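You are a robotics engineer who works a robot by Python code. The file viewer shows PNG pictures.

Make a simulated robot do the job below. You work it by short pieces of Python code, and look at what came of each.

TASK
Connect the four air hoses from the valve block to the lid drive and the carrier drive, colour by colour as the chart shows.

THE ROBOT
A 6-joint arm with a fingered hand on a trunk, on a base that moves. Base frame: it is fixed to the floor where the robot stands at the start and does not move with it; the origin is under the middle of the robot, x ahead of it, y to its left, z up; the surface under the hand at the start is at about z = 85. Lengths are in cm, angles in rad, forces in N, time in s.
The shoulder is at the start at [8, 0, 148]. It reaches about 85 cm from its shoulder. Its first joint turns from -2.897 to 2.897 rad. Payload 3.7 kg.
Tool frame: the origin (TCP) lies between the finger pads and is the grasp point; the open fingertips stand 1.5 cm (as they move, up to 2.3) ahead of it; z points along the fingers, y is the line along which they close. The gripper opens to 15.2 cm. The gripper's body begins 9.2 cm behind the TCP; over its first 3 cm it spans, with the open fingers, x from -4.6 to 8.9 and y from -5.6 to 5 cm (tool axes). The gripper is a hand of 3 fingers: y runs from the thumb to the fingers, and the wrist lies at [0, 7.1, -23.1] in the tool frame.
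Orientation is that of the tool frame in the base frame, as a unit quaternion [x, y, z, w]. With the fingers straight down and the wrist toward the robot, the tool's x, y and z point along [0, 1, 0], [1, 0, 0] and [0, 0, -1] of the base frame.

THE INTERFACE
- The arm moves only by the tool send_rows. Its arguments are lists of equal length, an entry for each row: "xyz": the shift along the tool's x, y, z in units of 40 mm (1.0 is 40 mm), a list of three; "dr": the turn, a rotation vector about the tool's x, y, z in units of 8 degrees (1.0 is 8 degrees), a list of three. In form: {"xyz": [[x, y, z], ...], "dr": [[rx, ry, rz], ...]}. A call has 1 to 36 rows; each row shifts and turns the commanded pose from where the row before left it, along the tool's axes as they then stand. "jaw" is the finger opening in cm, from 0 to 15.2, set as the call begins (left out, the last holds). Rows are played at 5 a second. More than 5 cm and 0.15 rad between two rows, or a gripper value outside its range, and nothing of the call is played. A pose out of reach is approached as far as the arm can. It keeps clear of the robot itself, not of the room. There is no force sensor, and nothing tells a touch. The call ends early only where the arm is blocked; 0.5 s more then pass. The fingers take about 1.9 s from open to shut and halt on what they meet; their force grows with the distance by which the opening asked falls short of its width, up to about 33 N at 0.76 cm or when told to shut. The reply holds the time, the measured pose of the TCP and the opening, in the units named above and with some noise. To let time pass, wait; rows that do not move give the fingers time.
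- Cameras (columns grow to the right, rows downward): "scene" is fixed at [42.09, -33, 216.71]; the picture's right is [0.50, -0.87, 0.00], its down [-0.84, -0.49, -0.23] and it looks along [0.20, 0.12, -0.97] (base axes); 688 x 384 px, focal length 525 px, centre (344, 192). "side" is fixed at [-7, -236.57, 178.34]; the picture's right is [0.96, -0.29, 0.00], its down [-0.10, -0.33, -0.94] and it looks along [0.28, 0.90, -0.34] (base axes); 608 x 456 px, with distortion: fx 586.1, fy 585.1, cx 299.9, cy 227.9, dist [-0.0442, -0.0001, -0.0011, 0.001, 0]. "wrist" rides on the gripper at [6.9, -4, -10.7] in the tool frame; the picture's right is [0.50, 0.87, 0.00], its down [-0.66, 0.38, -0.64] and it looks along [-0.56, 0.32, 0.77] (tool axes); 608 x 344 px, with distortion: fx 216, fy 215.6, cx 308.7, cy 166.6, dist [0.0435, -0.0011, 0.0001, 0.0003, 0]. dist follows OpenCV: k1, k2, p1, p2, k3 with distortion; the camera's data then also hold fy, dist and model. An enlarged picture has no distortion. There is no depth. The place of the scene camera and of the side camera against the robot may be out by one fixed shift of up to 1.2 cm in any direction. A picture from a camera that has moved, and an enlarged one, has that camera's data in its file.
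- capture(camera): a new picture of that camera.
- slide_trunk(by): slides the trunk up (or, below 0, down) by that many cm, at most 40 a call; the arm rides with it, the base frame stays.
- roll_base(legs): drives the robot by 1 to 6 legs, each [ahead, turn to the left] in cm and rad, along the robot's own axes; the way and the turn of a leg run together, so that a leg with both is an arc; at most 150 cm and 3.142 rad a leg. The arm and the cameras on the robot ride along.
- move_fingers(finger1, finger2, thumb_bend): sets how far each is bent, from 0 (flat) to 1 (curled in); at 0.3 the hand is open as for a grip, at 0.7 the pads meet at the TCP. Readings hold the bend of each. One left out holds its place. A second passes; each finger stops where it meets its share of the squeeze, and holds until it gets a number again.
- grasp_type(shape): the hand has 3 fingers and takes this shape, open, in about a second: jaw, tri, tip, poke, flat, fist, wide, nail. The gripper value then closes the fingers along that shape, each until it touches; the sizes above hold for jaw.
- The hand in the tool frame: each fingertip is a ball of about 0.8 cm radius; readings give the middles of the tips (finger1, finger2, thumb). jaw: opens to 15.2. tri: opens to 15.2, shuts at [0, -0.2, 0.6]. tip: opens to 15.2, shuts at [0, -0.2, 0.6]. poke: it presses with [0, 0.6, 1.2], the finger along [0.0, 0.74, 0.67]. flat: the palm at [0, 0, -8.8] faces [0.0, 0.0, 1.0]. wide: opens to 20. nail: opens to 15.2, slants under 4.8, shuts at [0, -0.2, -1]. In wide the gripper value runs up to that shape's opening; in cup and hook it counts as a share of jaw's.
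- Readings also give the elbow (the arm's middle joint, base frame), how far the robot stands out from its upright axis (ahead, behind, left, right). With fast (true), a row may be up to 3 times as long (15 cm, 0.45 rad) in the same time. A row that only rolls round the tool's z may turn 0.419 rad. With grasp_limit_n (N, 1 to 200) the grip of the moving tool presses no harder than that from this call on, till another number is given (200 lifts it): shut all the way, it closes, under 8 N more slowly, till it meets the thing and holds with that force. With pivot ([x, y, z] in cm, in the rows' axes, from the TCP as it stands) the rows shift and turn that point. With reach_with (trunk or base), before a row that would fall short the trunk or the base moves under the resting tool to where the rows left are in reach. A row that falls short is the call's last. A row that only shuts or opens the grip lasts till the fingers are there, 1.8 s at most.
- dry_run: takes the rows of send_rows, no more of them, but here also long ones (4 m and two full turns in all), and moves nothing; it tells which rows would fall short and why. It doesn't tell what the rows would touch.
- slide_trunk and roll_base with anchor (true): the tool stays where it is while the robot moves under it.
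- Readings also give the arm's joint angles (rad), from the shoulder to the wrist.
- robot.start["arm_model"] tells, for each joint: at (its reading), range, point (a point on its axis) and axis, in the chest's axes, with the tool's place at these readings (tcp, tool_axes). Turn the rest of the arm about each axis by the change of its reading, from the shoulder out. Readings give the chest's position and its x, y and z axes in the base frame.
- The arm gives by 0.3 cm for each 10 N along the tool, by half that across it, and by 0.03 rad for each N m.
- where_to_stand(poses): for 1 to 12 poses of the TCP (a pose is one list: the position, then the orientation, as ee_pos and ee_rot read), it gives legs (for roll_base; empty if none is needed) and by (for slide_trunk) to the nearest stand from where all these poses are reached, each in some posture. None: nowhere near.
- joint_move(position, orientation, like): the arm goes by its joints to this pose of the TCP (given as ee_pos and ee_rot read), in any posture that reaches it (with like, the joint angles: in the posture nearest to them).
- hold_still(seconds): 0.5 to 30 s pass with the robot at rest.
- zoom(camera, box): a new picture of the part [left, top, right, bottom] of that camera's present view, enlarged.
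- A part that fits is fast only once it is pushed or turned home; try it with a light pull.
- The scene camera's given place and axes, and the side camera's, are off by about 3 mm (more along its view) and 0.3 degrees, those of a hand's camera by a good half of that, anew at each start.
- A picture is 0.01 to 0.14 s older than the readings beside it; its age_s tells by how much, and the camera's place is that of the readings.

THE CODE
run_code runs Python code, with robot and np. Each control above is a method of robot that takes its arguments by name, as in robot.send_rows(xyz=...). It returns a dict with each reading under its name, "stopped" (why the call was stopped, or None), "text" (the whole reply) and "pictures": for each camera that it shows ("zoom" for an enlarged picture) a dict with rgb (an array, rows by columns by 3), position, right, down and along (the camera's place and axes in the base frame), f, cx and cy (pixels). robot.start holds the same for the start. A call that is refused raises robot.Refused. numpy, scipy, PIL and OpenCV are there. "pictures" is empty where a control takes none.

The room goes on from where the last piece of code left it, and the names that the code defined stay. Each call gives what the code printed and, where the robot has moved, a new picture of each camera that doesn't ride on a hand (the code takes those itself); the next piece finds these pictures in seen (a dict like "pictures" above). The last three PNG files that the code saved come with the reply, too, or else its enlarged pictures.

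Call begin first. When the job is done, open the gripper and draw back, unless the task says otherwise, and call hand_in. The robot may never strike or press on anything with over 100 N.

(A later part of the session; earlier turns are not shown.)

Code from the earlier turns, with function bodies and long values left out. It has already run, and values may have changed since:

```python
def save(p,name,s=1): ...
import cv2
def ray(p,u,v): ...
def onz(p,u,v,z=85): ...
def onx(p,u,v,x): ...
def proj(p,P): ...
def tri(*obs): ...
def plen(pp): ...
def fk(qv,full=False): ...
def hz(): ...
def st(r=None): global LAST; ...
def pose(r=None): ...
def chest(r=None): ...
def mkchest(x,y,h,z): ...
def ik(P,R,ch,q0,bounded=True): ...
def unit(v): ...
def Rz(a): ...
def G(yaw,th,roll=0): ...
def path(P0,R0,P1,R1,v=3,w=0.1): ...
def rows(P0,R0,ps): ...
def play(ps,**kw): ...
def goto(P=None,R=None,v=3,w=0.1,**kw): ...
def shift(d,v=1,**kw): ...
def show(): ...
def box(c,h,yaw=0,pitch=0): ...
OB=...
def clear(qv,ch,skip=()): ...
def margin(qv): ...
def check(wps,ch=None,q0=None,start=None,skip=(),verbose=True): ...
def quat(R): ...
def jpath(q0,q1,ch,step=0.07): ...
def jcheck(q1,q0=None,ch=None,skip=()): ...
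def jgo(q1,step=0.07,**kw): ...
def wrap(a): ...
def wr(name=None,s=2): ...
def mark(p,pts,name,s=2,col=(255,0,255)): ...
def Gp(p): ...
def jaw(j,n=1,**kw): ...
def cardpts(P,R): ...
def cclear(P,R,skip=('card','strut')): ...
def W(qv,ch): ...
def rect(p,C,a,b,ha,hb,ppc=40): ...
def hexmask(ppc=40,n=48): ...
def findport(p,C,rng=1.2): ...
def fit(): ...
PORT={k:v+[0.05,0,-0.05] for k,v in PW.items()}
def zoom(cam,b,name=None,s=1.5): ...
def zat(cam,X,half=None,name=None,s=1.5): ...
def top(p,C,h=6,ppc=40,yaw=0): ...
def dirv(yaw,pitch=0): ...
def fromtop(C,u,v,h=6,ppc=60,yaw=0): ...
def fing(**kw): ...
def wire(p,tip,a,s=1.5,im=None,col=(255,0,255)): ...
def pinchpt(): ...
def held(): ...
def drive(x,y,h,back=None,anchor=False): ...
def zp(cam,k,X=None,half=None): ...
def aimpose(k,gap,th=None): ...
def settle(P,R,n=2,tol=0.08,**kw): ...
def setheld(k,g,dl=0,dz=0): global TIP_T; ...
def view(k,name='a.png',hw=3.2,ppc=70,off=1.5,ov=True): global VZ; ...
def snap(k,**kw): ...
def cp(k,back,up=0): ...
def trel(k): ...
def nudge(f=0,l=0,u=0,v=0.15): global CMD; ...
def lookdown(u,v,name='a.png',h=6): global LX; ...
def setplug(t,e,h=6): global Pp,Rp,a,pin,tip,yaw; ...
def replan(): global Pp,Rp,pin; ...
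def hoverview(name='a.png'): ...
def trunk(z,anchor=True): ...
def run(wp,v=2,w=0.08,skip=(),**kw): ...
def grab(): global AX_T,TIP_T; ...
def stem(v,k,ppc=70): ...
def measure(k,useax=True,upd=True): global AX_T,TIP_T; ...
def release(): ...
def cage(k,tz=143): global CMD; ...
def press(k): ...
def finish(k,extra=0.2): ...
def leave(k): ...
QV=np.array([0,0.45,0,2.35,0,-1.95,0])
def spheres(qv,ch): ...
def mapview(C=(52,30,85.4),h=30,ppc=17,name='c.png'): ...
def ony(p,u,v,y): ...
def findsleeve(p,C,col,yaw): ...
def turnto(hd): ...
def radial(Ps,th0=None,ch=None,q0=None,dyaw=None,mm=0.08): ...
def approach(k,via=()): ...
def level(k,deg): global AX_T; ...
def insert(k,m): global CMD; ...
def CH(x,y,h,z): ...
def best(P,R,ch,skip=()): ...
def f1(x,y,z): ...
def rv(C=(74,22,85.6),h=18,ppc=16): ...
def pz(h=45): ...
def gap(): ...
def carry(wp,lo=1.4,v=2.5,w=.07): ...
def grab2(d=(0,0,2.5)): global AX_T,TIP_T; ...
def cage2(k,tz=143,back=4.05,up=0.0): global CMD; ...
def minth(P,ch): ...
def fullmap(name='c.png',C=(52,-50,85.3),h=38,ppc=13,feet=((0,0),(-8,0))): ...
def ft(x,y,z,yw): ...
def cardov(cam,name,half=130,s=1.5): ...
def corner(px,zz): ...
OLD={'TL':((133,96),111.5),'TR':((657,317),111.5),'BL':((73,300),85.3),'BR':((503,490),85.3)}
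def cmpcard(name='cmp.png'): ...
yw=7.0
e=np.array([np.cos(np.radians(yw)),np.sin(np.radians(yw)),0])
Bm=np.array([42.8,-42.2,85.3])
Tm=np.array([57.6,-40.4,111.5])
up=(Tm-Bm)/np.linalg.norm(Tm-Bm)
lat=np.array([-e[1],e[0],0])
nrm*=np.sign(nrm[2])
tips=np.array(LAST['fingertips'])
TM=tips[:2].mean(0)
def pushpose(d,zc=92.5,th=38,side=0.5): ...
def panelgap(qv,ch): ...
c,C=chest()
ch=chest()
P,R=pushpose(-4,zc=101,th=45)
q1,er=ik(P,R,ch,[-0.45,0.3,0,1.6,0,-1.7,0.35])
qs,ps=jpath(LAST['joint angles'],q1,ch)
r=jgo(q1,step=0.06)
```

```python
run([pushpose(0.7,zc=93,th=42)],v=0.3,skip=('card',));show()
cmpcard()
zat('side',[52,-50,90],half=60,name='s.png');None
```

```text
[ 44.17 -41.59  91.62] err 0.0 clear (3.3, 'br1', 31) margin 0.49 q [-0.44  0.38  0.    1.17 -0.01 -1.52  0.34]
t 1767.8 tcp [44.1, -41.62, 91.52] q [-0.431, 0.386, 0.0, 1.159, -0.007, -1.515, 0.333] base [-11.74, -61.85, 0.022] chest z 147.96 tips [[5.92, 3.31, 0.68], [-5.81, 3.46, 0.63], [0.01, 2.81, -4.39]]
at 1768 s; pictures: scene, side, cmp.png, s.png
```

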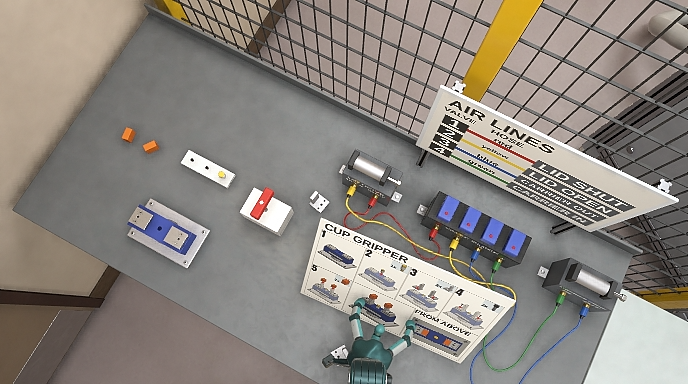

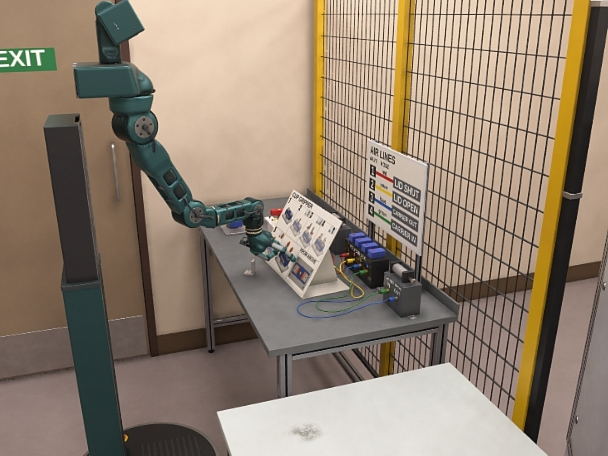

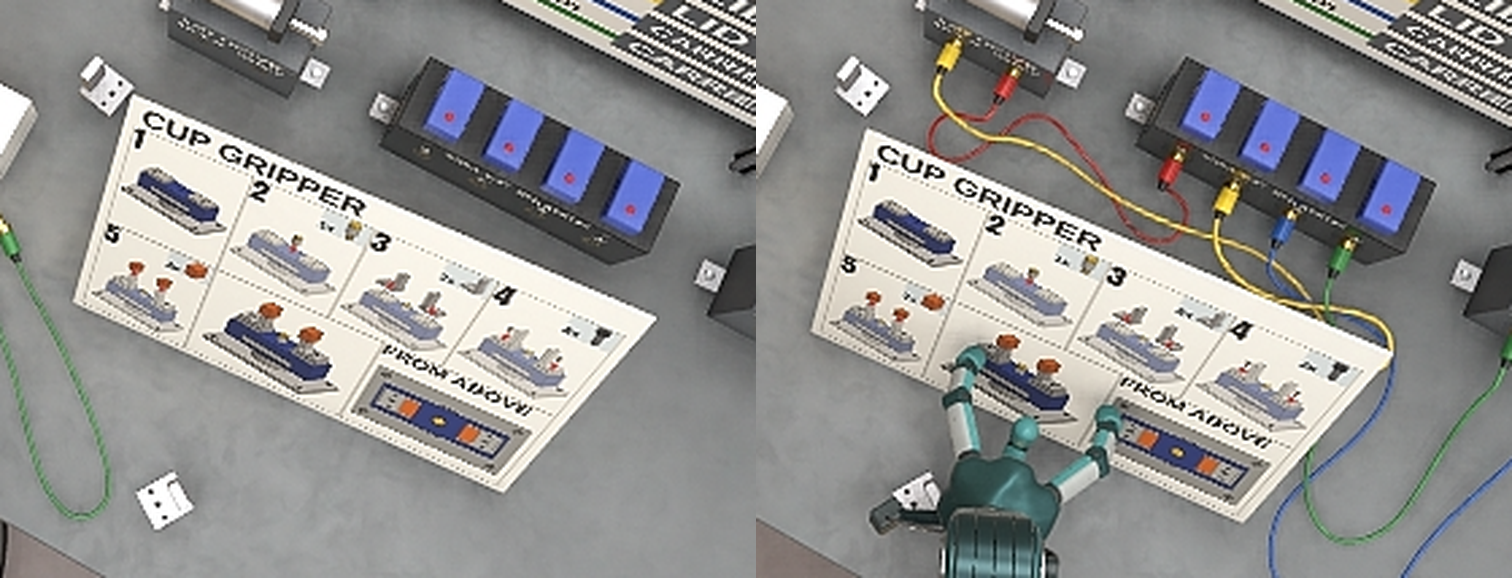

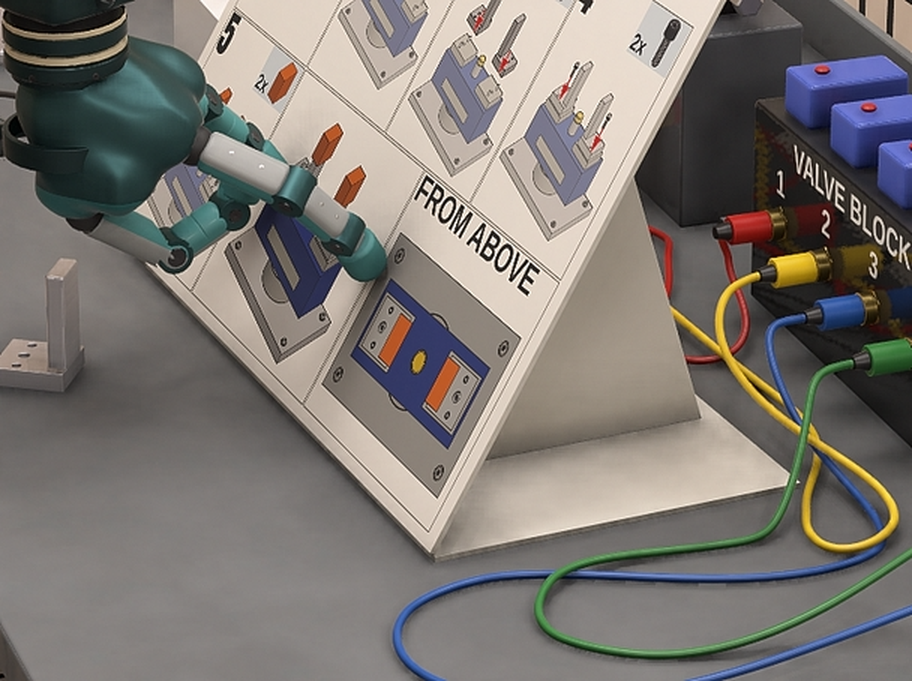

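```python
NOW={'TL':(110,128),'TR':(636,353),'BL':(55,330),'BR':(487,522)}
for k,(px,zz) in OLD.items():
    a=corner(px,zz);b=corner(NOW[k],zz);print(k,b,b-a,np.linalg.norm(b-a))
run([pushpose(1.4,zc=93,th=42,side=0.7)],v=0.2,skip=('card',))
run([pushpose(-2.0,zc=95,th=42,side=0.7)],v=1.0,skip=('card',));show()
cmpcard()
zat('side',[56,-52,90],half=60,name='s.png');None
```

```text
TL [ 56.54 -19.43 111.5 ] [-2.98  0.25  0.  ] 2.9919801528542376
TR [ 61.38 -60.79 111.5 ] [-3.08  0.21  0.  ] 3.090905078694074
BL [ 41.73 -21.09  85.3 ] [-3.13  0.03  0.  ] 3.1254429224758473
BR [ 46.58 -62.61  85.3 ] [-3.12 -0.01  0.  ] 3.115867536556327
[ 44.84 -41.3   91.62] err 0.0 clear (3.3, 'br1', 31) margin 0.51 q [-0.43  0.41  0.    1.12 -0.01 -1.5   0.34]
[ 42.59 -41.58  93.62] err 0.0 clear (3.5, 'br1', 30) margin 0.38 q [-0.45  0.33  0.    1.33 -0.01 -1.62  0.35]
t 1771.6 tcp [42.65, -41.59, 93.59] q [-0.454, 0.325, 0.0, 1.326, -0.016, -1.616, 0.354] base [-11.75, -61.85, 0.022] chest z 147.96 tips [[5.92, 3.31, 0.68], [-5.81, 3.46, 0.63], [0.01, 2.76, -4.39]]
at 1772 s; pictures: scene, side, cmp.png, s.png
```

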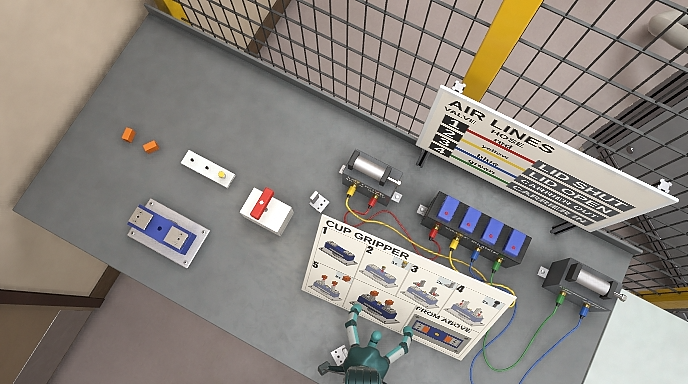

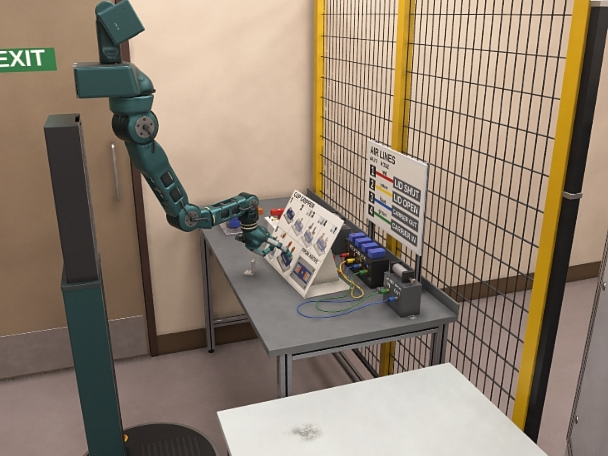

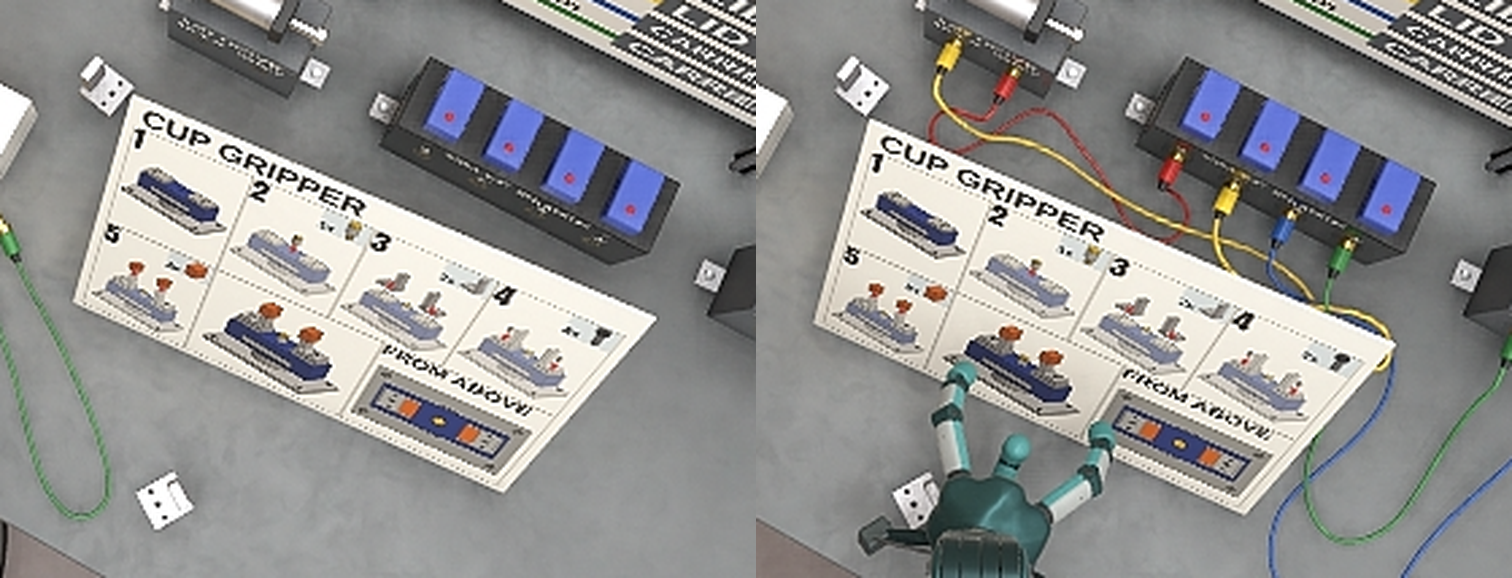

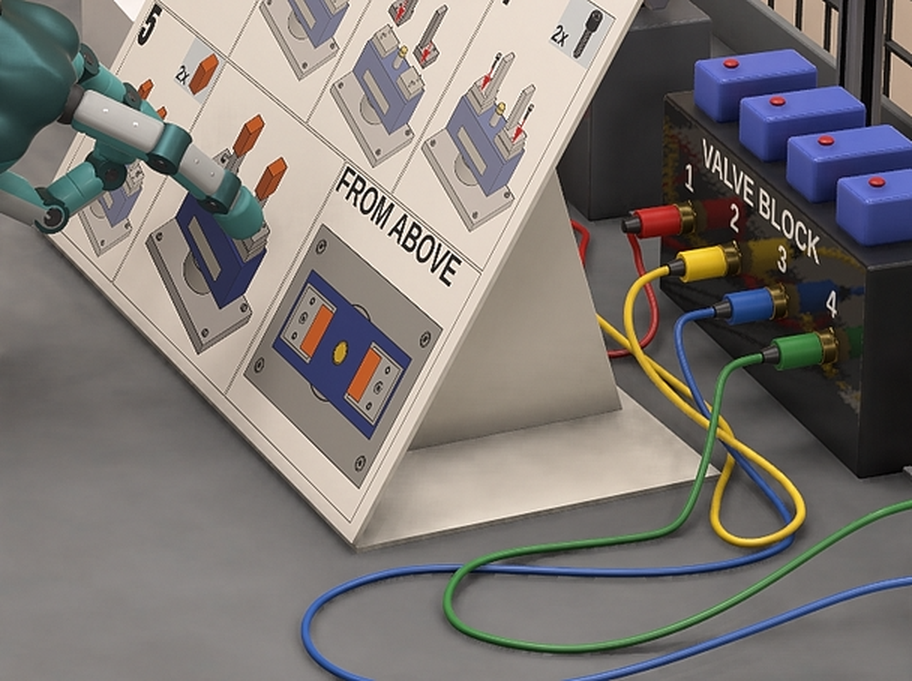

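```python
NOW={'TL':(113,118),'TR':(640,344),'BL':(58,322),'BR':(489,514)}
for k,(px,zz) in OLD.items():
    a=corner(px,zz);b=corner(NOW[k],zz);print(k,b,b-a,np.linalg.norm(b-a))
Bm=Bm+e*2.1;Tm=Tm+e*2.1
c0,R0,h0=OB['card'];OB['card']=(c0+e*2.1,R0,h0)
run([pushpose(-6,zc=102,th=45)],v=2,skip=('card',))
qs,ps=jpath(LAST['joint angles'],QV,chest());g=[float(panelgap(x,chest())[0][0]) for x in qs];print(g)
if min(g)>2 and jcheck(QV,skip=('card',))>2:
    jgo(QV,step=0.07);st(robot.grasp_type(shape='jaw'));jaw(15.2);st();show()
```

```text
TL [ 57.31 -19.24 111.5 ] [-2.21  0.44  0.  ] 2.2551719201117932
TR [ 62.1  -60.77 111.5 ] [-2.36  0.23  0.  ] 2.3732392112059997
BL [ 42.48 -20.95  85.3 ] [-2.38  0.16  0.  ] 2.3823262539378383
BR [ 47.27 -62.45  85.3 ] [-2.43  0.15  0.  ] 2.432647486728581
[ 44.78 -41.52 100.47] err 0.0 clear (5.8, 'br1', 30) margin 0.22 q [-0.44  0.37  0.    1.51 -0.03 -1.79  0.33]
[5.3, 5.5, 5.9, 6.5, 7.3, 8.3, 10.0, 12.2, 14.7, 16.6, 18.4, 20.4, 22.6, 24.8]
jcheck clear (10.3, 'br1', 30) min tcp z 100.5 end [ 49.38 -60.2  134.65] [ 1.    0.02 -0.02]
t 1778.6 tcp [49.44, -60.1, 134.6] q [0.0, 0.449, 0.0, 2.346, -0.002, -1.946, -0.003] base [-11.75, -61.85, 0.022] chest z 147.96 tips [[7.35, 4.18, 0.55], [-7.32, 4.25, 0.62], [-0.03, -8.38, 0.57]]
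at 1779 s; pictures: scene, side
```

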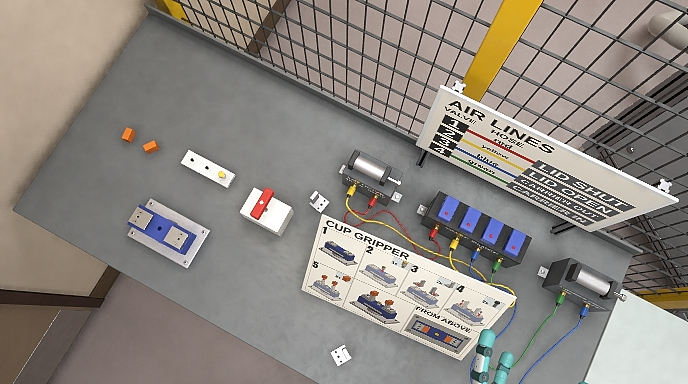

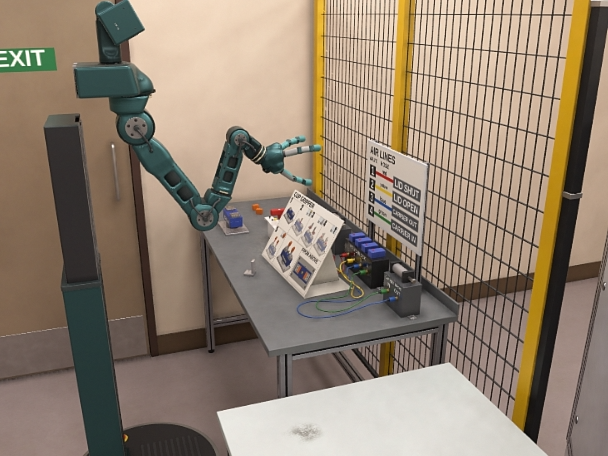

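```python
st(robot.hold_still(seconds=15))
ims={k:snap(k) for k in PORT}
ks=list(PORT);print(ks)
def lab(k):
    im=cv2.resize(ims[k],None,fx=0.55,fy=0.55,interpolation=cv2.INTER_AREA).copy();cv2.putText(im,k,(8,28),0,0.9,(255,255,255),2);return im
save(np.vstack([np.hstack([lab(ks[i]),lab(ks[i+1])]) for i in range(0,8,2)]),'plugs.png')
a=robot.start['pictures']['scene']['rgb'];b=robot.capture(camera='scene')['pictures']['scene']['rgb']
save(np.vstack([a,b]),'both.png',1.7)
zat('side',[78,-60,102],half=70,name='s.png',s=1.8);None
```

```text
['V1', 'V2', 'V3', 'V4', 'LO', 'LS', 'CI', 'CO']
at 1794 s; pictures: scene, side, plugs.png, both.png, s.png
```

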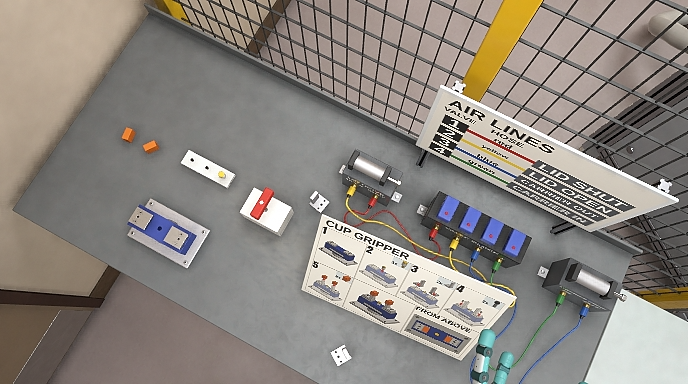

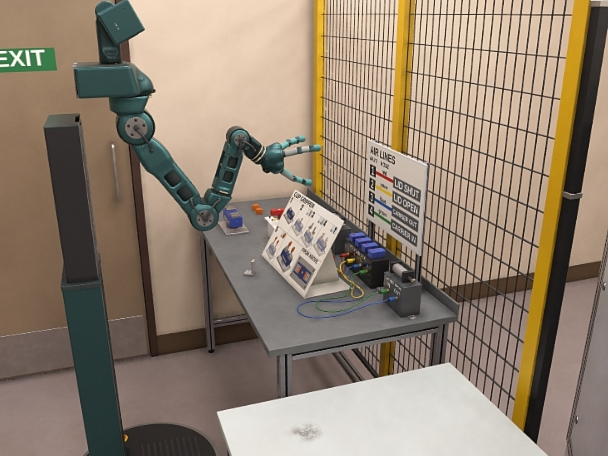

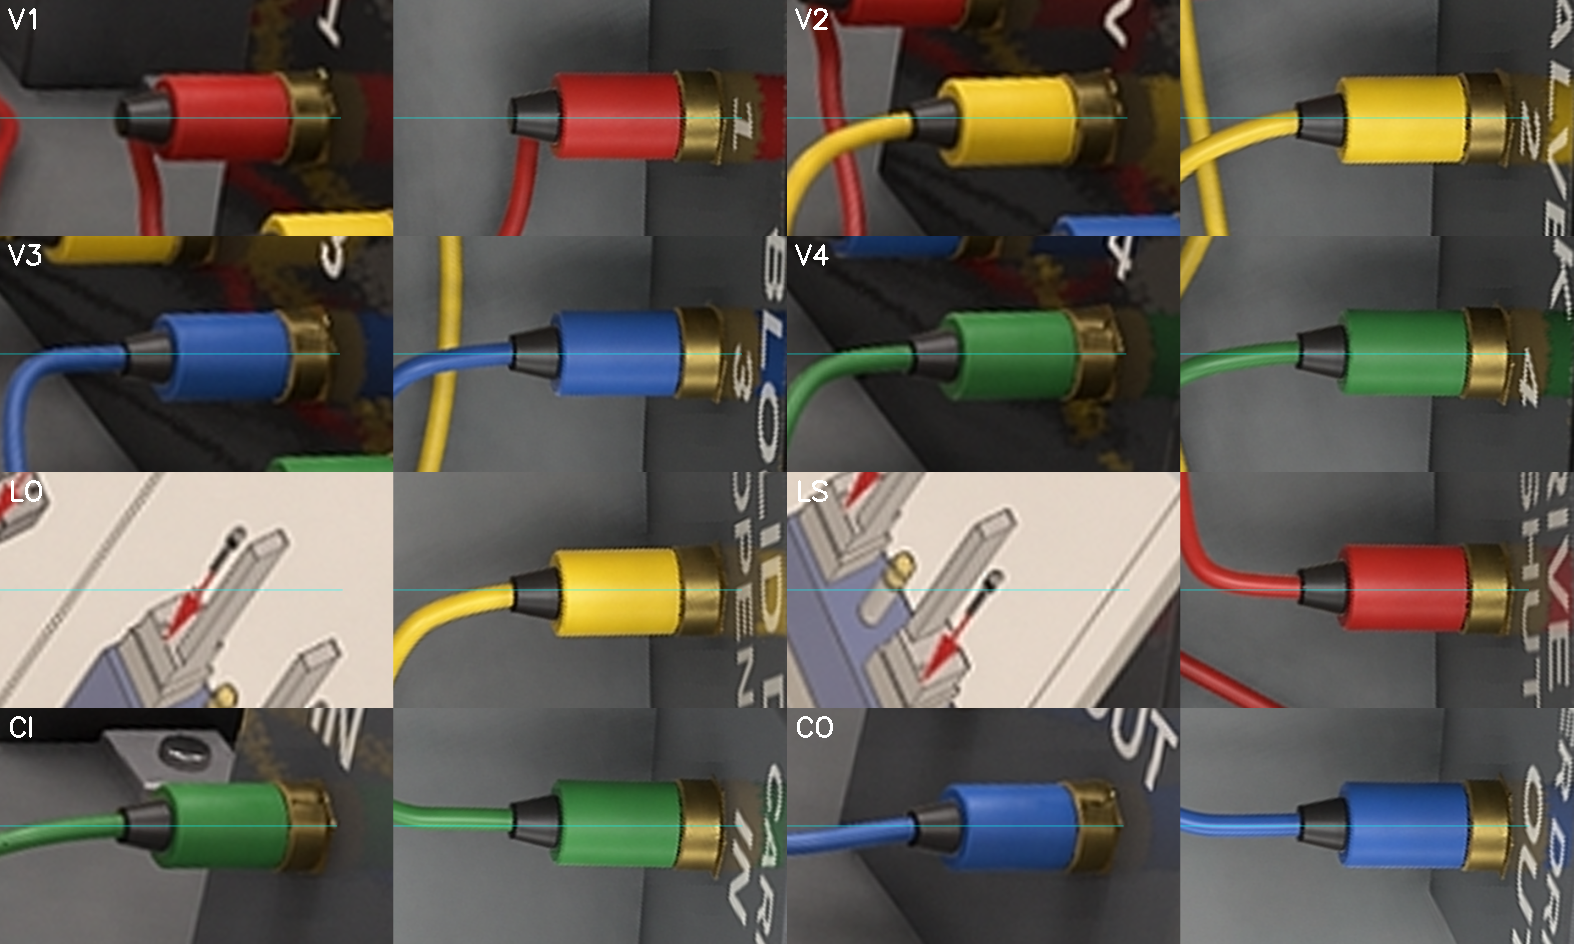

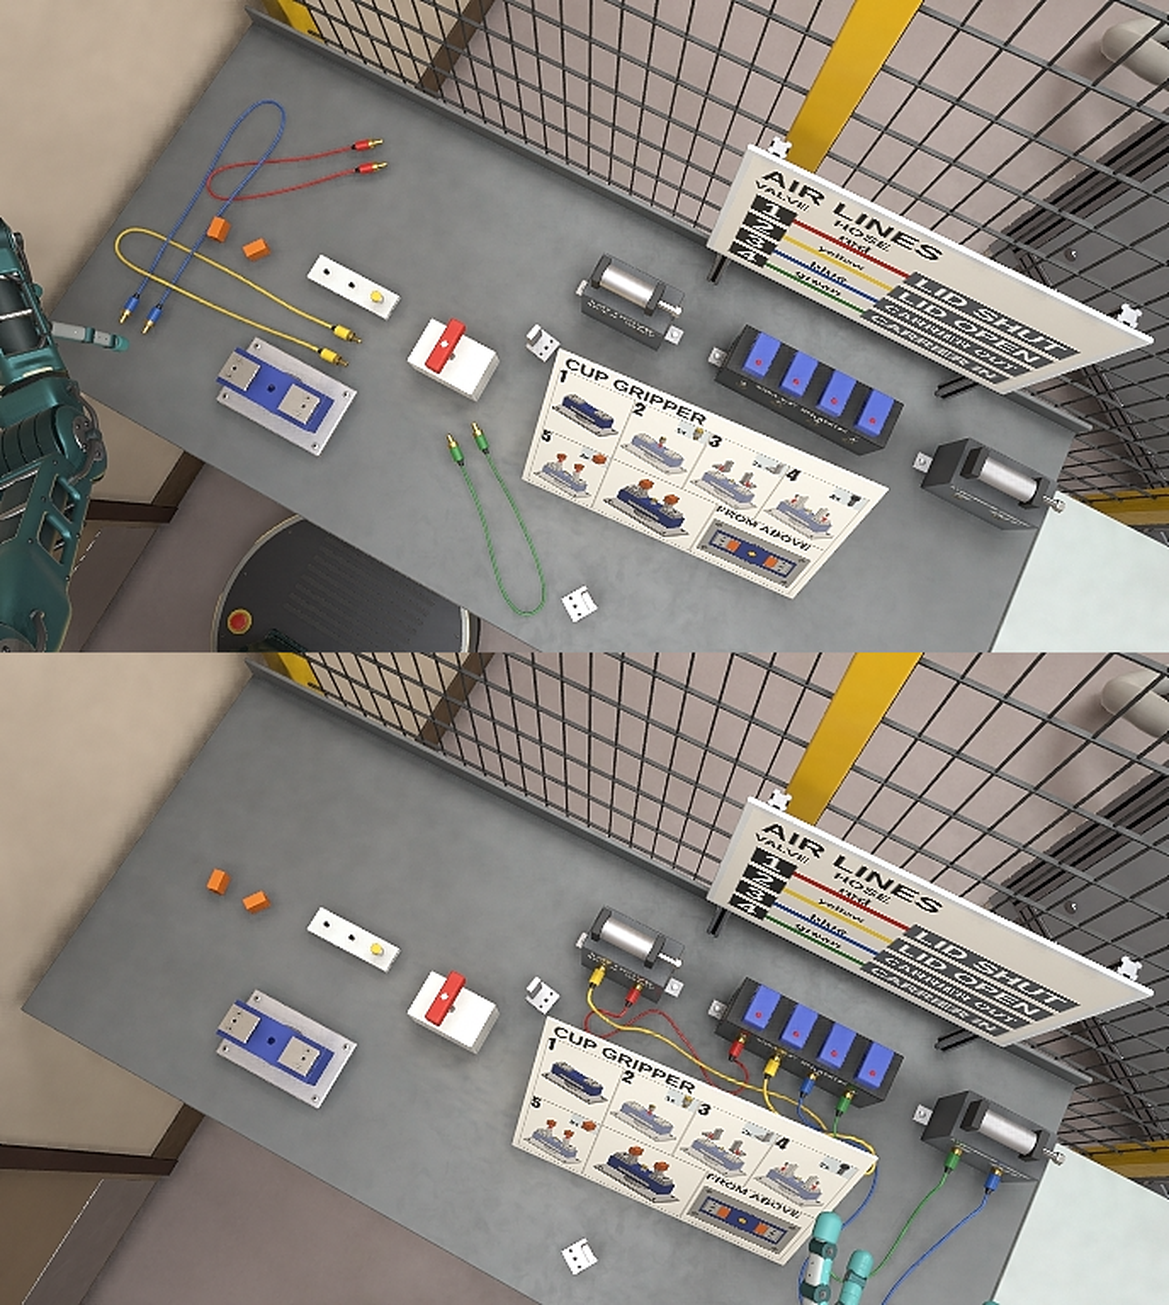

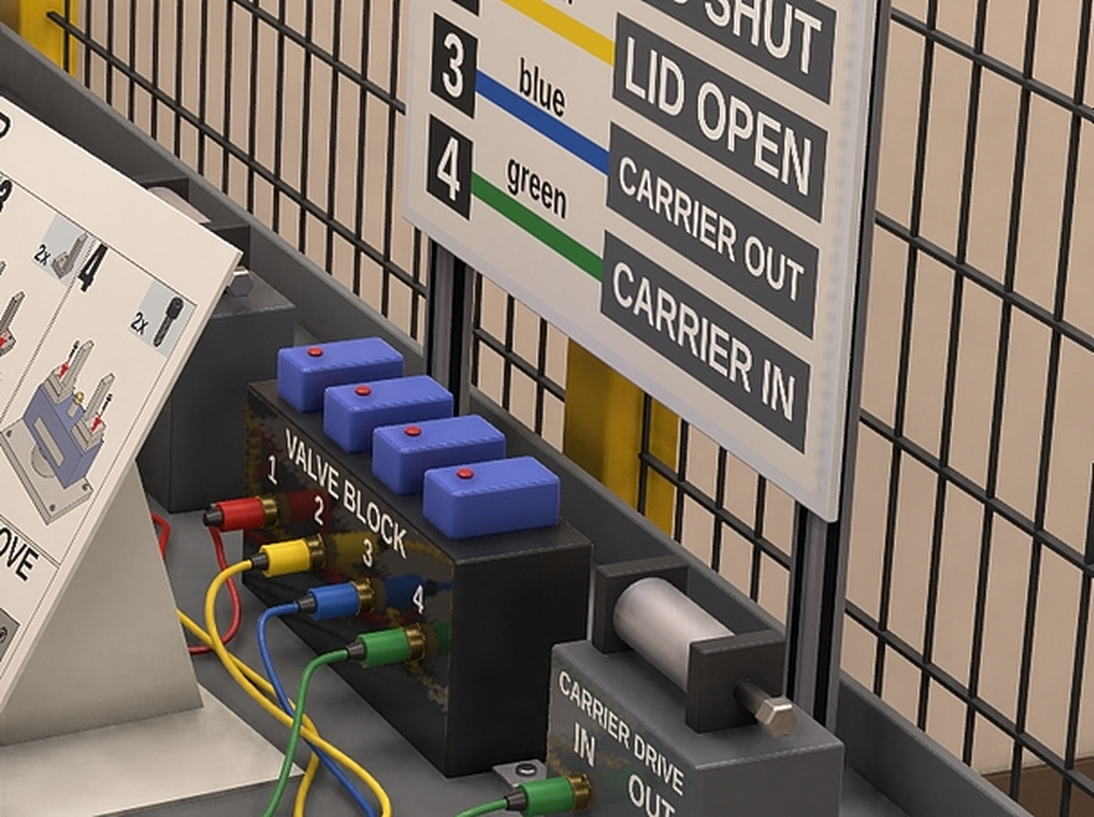

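Request:
hand_in()

```text
Handed in.
```

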